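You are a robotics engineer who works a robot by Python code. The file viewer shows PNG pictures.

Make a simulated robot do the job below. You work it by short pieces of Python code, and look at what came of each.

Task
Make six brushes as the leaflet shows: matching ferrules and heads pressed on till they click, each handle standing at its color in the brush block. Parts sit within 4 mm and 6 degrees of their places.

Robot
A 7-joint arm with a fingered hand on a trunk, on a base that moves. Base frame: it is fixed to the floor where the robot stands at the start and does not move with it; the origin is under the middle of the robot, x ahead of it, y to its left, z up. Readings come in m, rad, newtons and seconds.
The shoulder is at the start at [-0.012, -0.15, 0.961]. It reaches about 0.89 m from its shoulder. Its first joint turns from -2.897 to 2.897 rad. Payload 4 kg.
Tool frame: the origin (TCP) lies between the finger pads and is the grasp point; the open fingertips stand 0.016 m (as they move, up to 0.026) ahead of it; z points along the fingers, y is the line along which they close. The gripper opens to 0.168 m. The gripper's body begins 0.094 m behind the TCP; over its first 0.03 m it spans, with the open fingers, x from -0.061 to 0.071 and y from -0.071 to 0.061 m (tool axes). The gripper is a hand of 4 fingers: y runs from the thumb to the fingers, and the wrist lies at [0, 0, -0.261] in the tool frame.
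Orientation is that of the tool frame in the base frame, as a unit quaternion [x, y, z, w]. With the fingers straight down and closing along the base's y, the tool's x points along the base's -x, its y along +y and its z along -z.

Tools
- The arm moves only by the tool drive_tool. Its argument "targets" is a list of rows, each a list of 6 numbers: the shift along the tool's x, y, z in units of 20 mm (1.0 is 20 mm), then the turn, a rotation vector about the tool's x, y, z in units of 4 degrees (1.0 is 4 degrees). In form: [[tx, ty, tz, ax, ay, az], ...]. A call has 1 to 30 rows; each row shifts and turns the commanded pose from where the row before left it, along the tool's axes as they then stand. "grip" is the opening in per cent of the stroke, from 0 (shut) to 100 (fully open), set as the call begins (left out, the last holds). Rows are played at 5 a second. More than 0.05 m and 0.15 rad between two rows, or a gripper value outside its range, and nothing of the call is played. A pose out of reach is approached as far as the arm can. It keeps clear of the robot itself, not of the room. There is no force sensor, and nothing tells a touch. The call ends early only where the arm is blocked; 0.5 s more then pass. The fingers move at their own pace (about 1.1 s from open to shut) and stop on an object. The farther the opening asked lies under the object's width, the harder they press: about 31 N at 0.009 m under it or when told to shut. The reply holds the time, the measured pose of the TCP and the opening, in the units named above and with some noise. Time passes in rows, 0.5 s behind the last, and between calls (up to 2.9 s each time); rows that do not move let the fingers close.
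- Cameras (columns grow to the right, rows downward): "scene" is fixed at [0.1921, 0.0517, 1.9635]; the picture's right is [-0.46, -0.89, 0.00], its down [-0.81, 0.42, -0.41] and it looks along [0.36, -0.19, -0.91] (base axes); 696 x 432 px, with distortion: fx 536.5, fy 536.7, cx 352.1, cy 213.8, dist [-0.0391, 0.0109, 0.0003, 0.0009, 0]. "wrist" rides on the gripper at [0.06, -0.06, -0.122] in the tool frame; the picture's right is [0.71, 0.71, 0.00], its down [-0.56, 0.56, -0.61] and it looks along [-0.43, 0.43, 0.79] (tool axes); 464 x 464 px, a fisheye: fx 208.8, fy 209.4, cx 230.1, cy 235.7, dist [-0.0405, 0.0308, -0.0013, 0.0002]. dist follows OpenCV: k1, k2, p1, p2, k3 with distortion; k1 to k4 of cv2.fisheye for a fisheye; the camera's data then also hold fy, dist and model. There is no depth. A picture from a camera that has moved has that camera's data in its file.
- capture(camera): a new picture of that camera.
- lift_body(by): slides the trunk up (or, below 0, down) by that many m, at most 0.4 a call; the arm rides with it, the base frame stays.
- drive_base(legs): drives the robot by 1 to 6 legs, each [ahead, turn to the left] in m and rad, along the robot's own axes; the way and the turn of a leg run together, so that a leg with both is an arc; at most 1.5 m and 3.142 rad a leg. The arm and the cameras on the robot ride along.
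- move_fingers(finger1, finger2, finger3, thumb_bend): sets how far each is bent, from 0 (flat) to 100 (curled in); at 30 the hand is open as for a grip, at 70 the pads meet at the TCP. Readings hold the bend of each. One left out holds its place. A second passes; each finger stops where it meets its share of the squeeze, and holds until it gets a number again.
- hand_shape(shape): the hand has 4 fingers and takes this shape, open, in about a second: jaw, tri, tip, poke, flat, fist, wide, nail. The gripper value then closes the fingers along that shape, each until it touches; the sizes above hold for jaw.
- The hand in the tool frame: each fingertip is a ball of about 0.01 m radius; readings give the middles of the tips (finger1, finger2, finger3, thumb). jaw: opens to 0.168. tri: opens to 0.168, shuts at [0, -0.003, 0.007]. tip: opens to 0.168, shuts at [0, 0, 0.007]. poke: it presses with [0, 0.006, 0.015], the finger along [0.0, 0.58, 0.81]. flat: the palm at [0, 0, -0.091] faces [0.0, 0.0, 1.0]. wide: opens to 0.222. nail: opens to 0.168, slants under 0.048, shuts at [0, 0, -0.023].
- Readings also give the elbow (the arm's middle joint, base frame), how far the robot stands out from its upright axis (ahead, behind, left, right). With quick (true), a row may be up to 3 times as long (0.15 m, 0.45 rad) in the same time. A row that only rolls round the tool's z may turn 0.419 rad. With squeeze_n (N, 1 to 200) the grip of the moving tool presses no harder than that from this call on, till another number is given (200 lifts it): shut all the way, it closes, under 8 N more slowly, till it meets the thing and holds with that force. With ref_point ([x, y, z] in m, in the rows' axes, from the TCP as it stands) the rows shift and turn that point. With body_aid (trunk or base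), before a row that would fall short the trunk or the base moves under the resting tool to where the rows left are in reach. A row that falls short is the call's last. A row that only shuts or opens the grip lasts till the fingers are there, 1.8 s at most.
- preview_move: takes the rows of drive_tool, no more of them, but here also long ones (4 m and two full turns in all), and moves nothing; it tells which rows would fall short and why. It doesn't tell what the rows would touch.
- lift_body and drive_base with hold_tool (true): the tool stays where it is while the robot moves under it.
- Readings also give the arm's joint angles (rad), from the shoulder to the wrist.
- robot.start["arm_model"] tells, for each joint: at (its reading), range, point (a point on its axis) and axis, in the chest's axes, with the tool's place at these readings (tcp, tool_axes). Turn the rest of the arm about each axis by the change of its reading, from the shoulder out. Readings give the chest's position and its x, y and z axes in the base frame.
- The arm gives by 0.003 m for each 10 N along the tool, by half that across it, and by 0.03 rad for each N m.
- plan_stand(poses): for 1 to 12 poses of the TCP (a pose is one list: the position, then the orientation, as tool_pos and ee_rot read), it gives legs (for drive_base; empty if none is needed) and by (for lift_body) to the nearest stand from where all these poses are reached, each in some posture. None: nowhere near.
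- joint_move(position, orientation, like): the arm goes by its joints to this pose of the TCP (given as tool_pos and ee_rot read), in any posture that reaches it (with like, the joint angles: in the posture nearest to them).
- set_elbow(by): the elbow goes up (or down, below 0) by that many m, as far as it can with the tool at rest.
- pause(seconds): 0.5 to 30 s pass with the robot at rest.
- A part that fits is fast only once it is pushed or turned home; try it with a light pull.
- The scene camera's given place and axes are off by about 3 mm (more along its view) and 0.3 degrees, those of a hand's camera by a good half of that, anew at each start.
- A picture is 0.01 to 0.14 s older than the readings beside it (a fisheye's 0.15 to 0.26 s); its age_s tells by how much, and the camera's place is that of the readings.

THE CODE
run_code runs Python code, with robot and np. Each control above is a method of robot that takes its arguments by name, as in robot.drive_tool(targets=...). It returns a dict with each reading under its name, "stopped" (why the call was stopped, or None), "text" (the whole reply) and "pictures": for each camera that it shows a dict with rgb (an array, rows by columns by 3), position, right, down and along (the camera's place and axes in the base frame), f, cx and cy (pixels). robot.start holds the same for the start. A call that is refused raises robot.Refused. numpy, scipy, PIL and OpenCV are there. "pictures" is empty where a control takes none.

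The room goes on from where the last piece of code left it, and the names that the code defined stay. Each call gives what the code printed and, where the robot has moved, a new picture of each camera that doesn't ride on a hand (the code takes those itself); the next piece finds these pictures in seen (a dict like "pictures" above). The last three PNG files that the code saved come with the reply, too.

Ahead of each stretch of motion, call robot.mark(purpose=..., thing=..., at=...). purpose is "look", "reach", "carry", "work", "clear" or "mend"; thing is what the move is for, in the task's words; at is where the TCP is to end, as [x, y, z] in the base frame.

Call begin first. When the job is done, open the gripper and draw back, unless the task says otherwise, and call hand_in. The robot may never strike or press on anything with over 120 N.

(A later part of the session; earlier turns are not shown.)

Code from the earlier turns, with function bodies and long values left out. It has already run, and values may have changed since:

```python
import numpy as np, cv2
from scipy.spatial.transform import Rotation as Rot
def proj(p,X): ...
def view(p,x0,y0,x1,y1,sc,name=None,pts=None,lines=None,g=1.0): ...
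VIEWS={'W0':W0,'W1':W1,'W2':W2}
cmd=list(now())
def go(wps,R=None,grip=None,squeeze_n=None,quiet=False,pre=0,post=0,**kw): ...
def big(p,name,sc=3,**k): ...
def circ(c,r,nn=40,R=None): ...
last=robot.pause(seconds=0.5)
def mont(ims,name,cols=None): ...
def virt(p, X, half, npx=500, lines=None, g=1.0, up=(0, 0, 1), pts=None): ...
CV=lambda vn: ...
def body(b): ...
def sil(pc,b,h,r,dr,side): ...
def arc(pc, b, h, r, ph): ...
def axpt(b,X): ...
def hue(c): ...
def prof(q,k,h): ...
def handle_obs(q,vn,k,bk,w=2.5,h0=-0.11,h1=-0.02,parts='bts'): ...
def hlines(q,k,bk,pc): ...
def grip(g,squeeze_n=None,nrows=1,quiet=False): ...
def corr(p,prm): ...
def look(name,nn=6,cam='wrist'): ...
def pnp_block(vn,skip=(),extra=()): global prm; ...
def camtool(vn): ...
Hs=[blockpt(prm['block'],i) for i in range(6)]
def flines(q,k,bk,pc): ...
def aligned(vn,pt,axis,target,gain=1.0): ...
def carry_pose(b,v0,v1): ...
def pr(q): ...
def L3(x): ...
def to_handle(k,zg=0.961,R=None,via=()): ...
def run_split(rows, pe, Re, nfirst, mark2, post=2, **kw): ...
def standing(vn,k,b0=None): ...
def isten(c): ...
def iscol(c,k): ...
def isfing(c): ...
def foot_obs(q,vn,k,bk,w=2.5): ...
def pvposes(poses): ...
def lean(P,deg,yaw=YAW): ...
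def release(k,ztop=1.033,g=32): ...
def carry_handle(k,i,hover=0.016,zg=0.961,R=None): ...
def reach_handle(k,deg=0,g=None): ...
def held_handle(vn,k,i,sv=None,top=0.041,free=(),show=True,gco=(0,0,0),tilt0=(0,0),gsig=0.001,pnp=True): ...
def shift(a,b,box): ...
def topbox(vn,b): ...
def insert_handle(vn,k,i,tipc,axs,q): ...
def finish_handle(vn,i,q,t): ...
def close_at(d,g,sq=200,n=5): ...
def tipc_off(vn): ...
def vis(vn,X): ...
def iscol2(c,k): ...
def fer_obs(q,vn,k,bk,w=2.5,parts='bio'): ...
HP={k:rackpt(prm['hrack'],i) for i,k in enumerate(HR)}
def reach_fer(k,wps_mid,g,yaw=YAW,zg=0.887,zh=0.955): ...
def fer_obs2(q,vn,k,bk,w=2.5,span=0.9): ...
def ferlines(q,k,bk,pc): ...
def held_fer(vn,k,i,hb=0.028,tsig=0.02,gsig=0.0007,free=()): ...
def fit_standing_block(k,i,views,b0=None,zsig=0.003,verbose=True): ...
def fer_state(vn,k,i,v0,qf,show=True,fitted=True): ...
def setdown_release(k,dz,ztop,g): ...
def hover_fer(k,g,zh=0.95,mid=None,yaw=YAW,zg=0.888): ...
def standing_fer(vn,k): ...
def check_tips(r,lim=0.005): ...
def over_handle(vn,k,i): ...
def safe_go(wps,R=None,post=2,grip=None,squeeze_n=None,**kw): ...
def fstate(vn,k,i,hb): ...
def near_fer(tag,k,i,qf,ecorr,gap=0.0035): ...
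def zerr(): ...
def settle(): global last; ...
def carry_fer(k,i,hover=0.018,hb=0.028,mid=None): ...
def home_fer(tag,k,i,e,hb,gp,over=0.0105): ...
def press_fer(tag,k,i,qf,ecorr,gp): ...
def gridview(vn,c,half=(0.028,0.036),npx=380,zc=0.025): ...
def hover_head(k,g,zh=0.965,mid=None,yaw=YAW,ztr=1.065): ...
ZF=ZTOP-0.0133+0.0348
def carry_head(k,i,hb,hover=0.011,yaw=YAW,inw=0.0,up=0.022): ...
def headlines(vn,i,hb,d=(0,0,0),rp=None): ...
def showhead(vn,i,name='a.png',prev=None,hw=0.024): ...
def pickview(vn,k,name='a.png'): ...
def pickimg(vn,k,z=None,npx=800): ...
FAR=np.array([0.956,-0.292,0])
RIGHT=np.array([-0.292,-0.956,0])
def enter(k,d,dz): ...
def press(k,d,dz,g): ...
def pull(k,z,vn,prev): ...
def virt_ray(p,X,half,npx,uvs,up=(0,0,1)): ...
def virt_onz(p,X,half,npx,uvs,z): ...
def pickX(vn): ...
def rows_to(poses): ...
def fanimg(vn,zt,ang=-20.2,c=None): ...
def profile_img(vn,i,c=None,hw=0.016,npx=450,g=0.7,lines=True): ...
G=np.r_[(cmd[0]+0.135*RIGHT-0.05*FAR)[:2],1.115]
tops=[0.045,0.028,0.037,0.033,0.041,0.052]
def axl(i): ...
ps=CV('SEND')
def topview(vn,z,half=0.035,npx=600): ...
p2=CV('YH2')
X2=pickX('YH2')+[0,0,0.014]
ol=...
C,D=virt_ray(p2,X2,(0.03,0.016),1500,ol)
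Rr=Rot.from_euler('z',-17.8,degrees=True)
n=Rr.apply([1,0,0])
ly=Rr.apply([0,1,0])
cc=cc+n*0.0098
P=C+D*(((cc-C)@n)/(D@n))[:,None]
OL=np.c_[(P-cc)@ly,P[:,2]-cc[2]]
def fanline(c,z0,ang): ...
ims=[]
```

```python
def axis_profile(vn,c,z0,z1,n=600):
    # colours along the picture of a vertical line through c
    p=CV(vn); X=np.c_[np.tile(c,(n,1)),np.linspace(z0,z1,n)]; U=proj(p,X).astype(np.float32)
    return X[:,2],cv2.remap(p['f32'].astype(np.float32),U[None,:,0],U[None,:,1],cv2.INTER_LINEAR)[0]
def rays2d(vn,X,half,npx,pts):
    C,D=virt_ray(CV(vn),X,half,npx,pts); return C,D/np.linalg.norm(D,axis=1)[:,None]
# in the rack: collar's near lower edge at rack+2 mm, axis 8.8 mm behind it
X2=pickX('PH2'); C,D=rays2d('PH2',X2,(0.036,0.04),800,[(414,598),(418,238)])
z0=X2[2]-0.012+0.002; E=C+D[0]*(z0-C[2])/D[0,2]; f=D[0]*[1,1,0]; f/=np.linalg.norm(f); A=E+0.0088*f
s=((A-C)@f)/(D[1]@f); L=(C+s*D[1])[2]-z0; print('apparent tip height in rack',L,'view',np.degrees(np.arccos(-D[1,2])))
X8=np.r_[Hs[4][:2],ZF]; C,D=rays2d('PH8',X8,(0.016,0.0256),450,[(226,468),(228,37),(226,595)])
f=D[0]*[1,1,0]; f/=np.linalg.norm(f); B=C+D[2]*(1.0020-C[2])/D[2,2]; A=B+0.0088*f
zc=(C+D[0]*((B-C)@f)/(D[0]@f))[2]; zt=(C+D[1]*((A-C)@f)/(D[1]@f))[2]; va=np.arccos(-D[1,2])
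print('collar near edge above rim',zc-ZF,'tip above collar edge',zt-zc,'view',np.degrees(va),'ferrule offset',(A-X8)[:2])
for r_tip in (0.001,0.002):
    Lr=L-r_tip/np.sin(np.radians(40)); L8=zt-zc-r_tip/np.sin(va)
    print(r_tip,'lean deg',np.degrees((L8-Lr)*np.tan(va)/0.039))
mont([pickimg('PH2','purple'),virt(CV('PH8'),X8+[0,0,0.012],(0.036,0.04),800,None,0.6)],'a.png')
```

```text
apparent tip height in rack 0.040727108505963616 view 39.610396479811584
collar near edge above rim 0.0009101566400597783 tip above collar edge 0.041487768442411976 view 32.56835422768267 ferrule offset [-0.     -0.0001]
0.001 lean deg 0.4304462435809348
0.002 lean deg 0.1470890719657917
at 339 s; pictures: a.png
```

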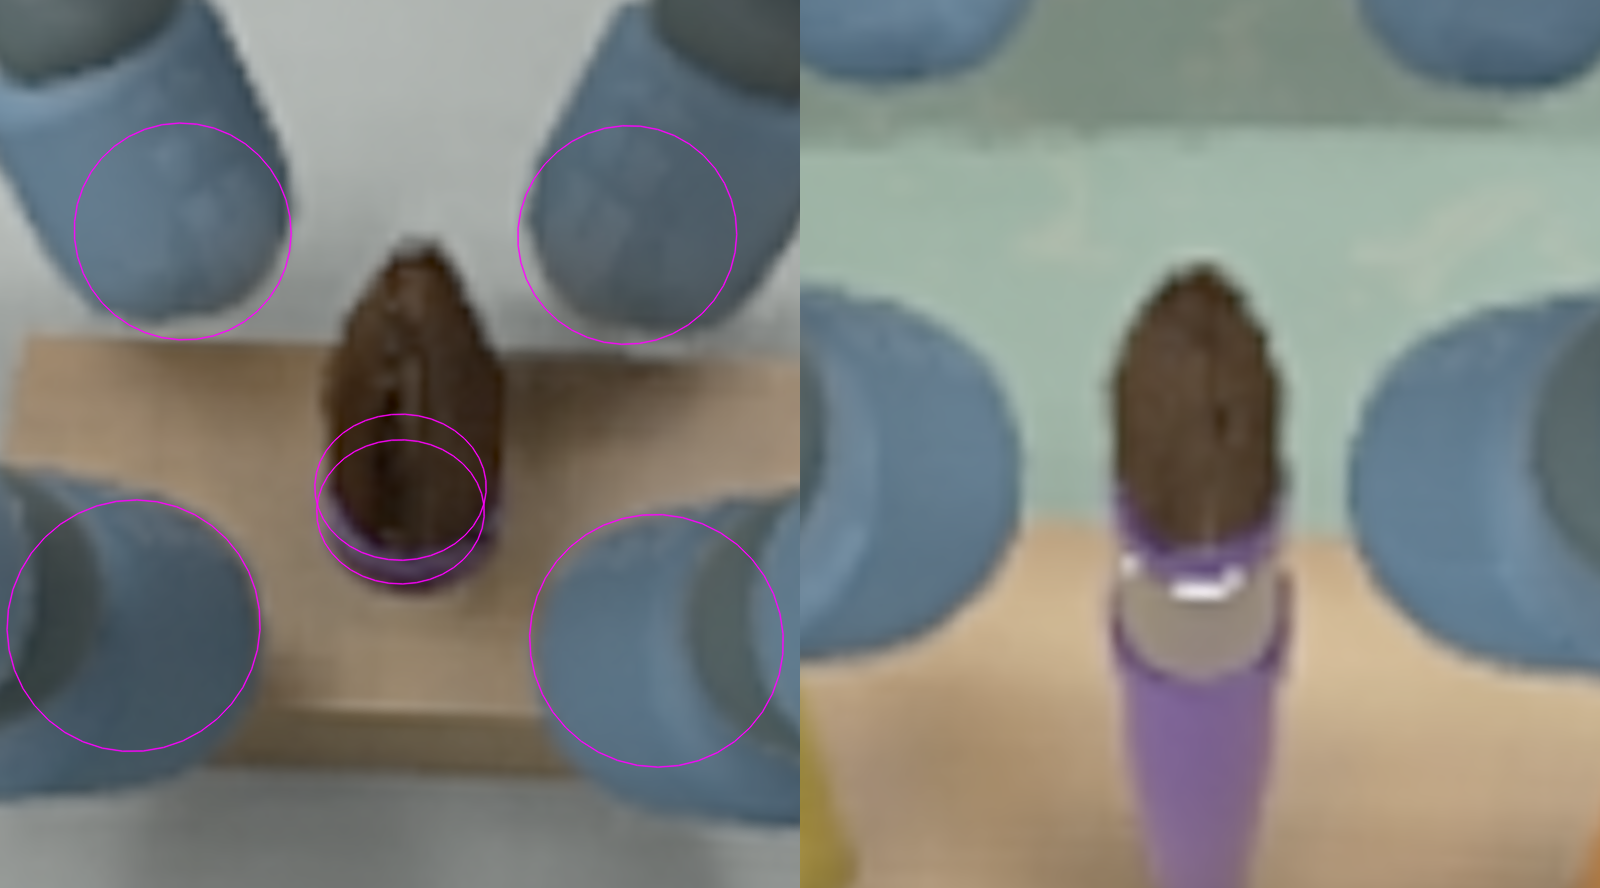

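```python
def ecc(a,b,box):
    x0,y0,x1,y1=box; A=VIEWS[a]['f32'].astype(np.float32); B=VIEWS[b]['f32'].astype(np.float32)
    from scipy.optimize import least_squares
    from scipy.ndimage import map_coordinates
    gy,gx=np.mgrid[y0:y1,x0:x1].astype(float)
    def f(d):
        out=[]
        for c in range(3):
            u=map_coordinates(B[...,c],[gy+d[1],gx+d[0]],order=3).ravel(); v=A[y0:y1,x0:x1,c].ravel()
            out.append(u*d[2]-v)
        return np.concatenate(out)
    return least_squares(f,[0.05,0.05,1.],diff_step=None,x_scale=[1,1,0.1],loss='soft_l1',f_scale=5).x[:2].round(2)
for k,a,b,bf,bh in [('red','RH5','RH6',(225,179,240,188),(208,222,258,255)),('blue','BH6','BH7',(226,184,238,193),(215,218,251,247)),('green','GH6','GH7',(227,184,238,194),(213,222,253,256)),('yellow','YH8','YH9',(228,184,237,193),(203,226,262,243)),('purple','PH6','PH7',(228,185,238,195),(223,228,243,250)),('orange','OH6','OH7',(230,186,237,196),(227,230,245,261))]:
    print(k,'band',ecc(a,b,bf),'head',ecc(a,b,bh))
mont([view(VIEWS[v],215,180,251,252,12,g=0.6) for v in ['PH5','PH6','PH7']],'a.png')
```

```text
red band [ 0.17 -0.15] head [-0.   -0.42]
blue band [ 0.07 -0.13] head [ 0.01 -0.08]
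green band [ 0.3 -0.2] head [0.02 0.03]
yellow band [0.12 0.01] head [0.04 0.02]
purple band [ 0.04 -0.48] head [0.04 0.07]
orange band [ 0.22 -0.25] head [0.06 0.01]
at 339 s; pictures: a.png
```

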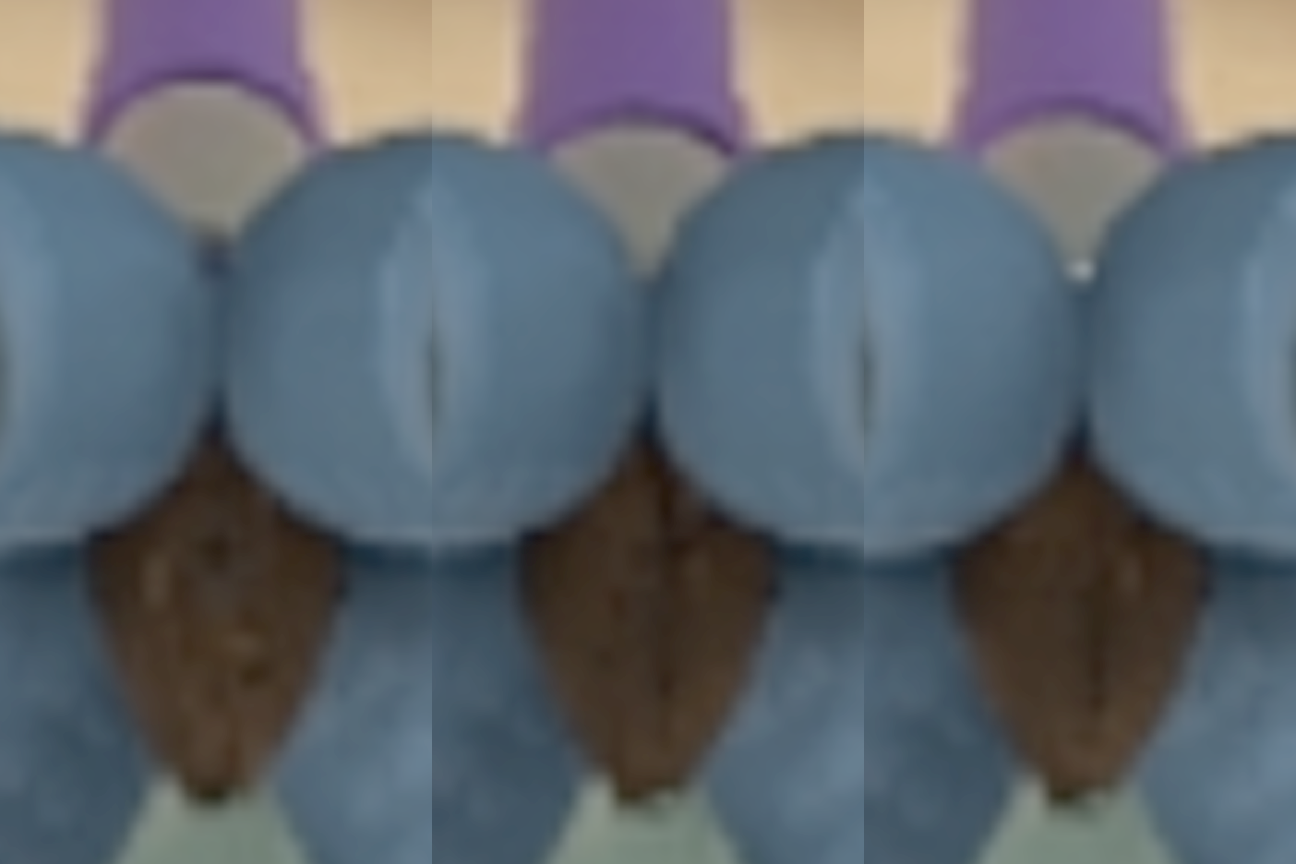

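```python
A=VIEWS['SH']['rgb'] if 'SH' in VIEWS else VIEWS['S2']['rgb']; B=VIEWS['SEND']['rgb']
Z=robot.start['pictures']['scene']['rgb']
D=np.clip(np.abs(Z.astype(float)-B.astype(float))*3,0,255).astype(np.uint8)
up=lambda im: cv2.resize(im,None,fx=1.35,fy=1.35,interpolation=cv2.INTER_CUBIC)
mont([up(Z),up(B),up(D),up(((Z.astype(float)+B)/2).astype(np.uint8))],'a.png',2)
print(last['text'])
```

```text
clock: 339.3
tool_pos: [0.4952, -0.1511, 1.1152]
ee_rot: [0.516, 0.857, -0.001, 0.001]
width: 0.1004
shape: jaw
bend: [46.0, 46.0, 46.0, 46.0]
fingertips: [[0.0605, -0.0008, 0.0066], [-0.0005, 0.0597, 0.0066], [-0.0598, 0.0005, 0.0068], [0.0, -0.0599, 0.0072]]
joint angles: [0.681, -1.377, -0.182, 1.855, 0.03, 1.464, -0.091]
elbow: [0.2302, -0.2696, 1.3708]
trunk travel left (down, up): [-0.59, 0.0]
robot x, y, heading: [0.088, -0.1109, -0.261]
stands out: [0.479, 0.262, 0.267, 0.267]
chest position: [0.0869, -0.112, 1.1059]
chest axes: [[0.9643, -0.2647, 0.0], [0.2647, 0.9643, 0.0], [0.0, 0.0, 1.0]]
at 339 s; pictures: a.png
```

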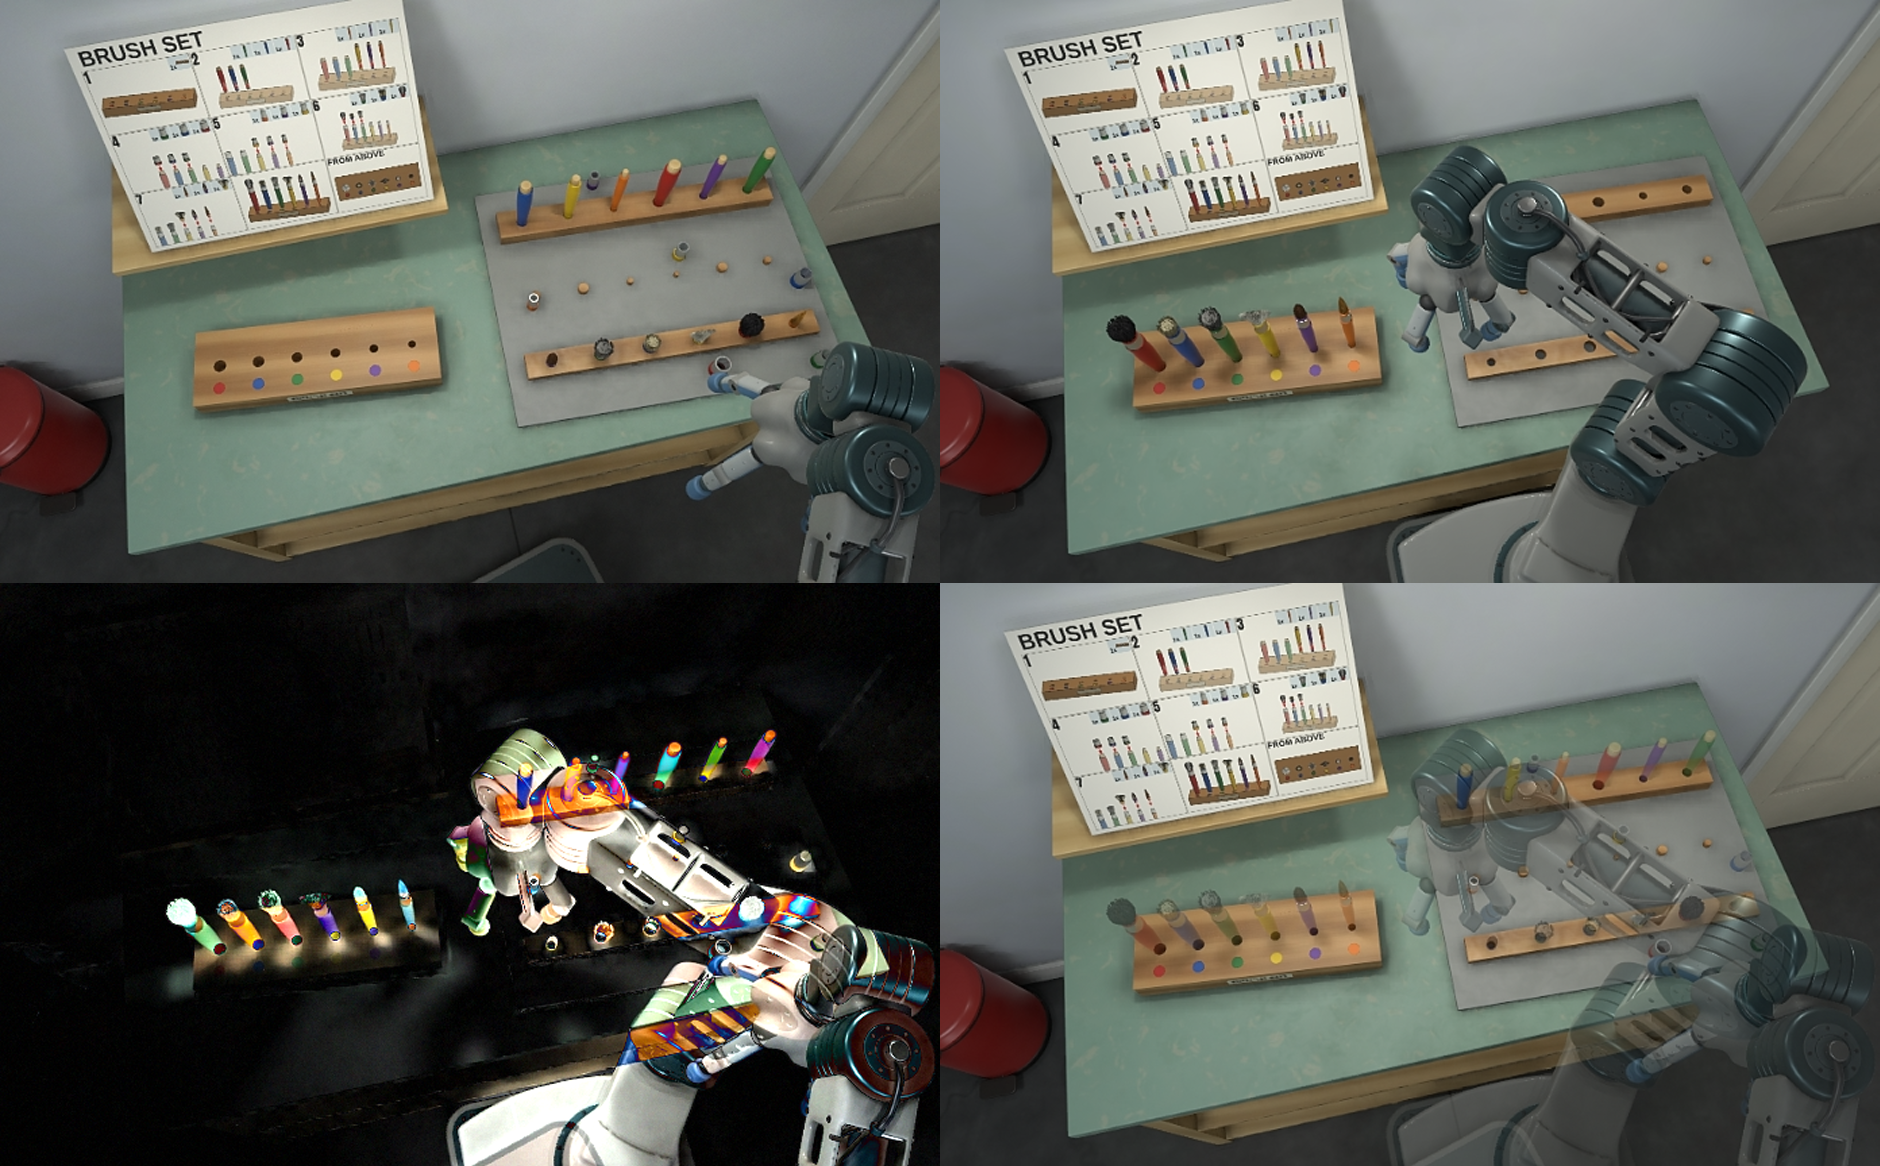

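Request:
hand_in()

```text
Handed in.
```

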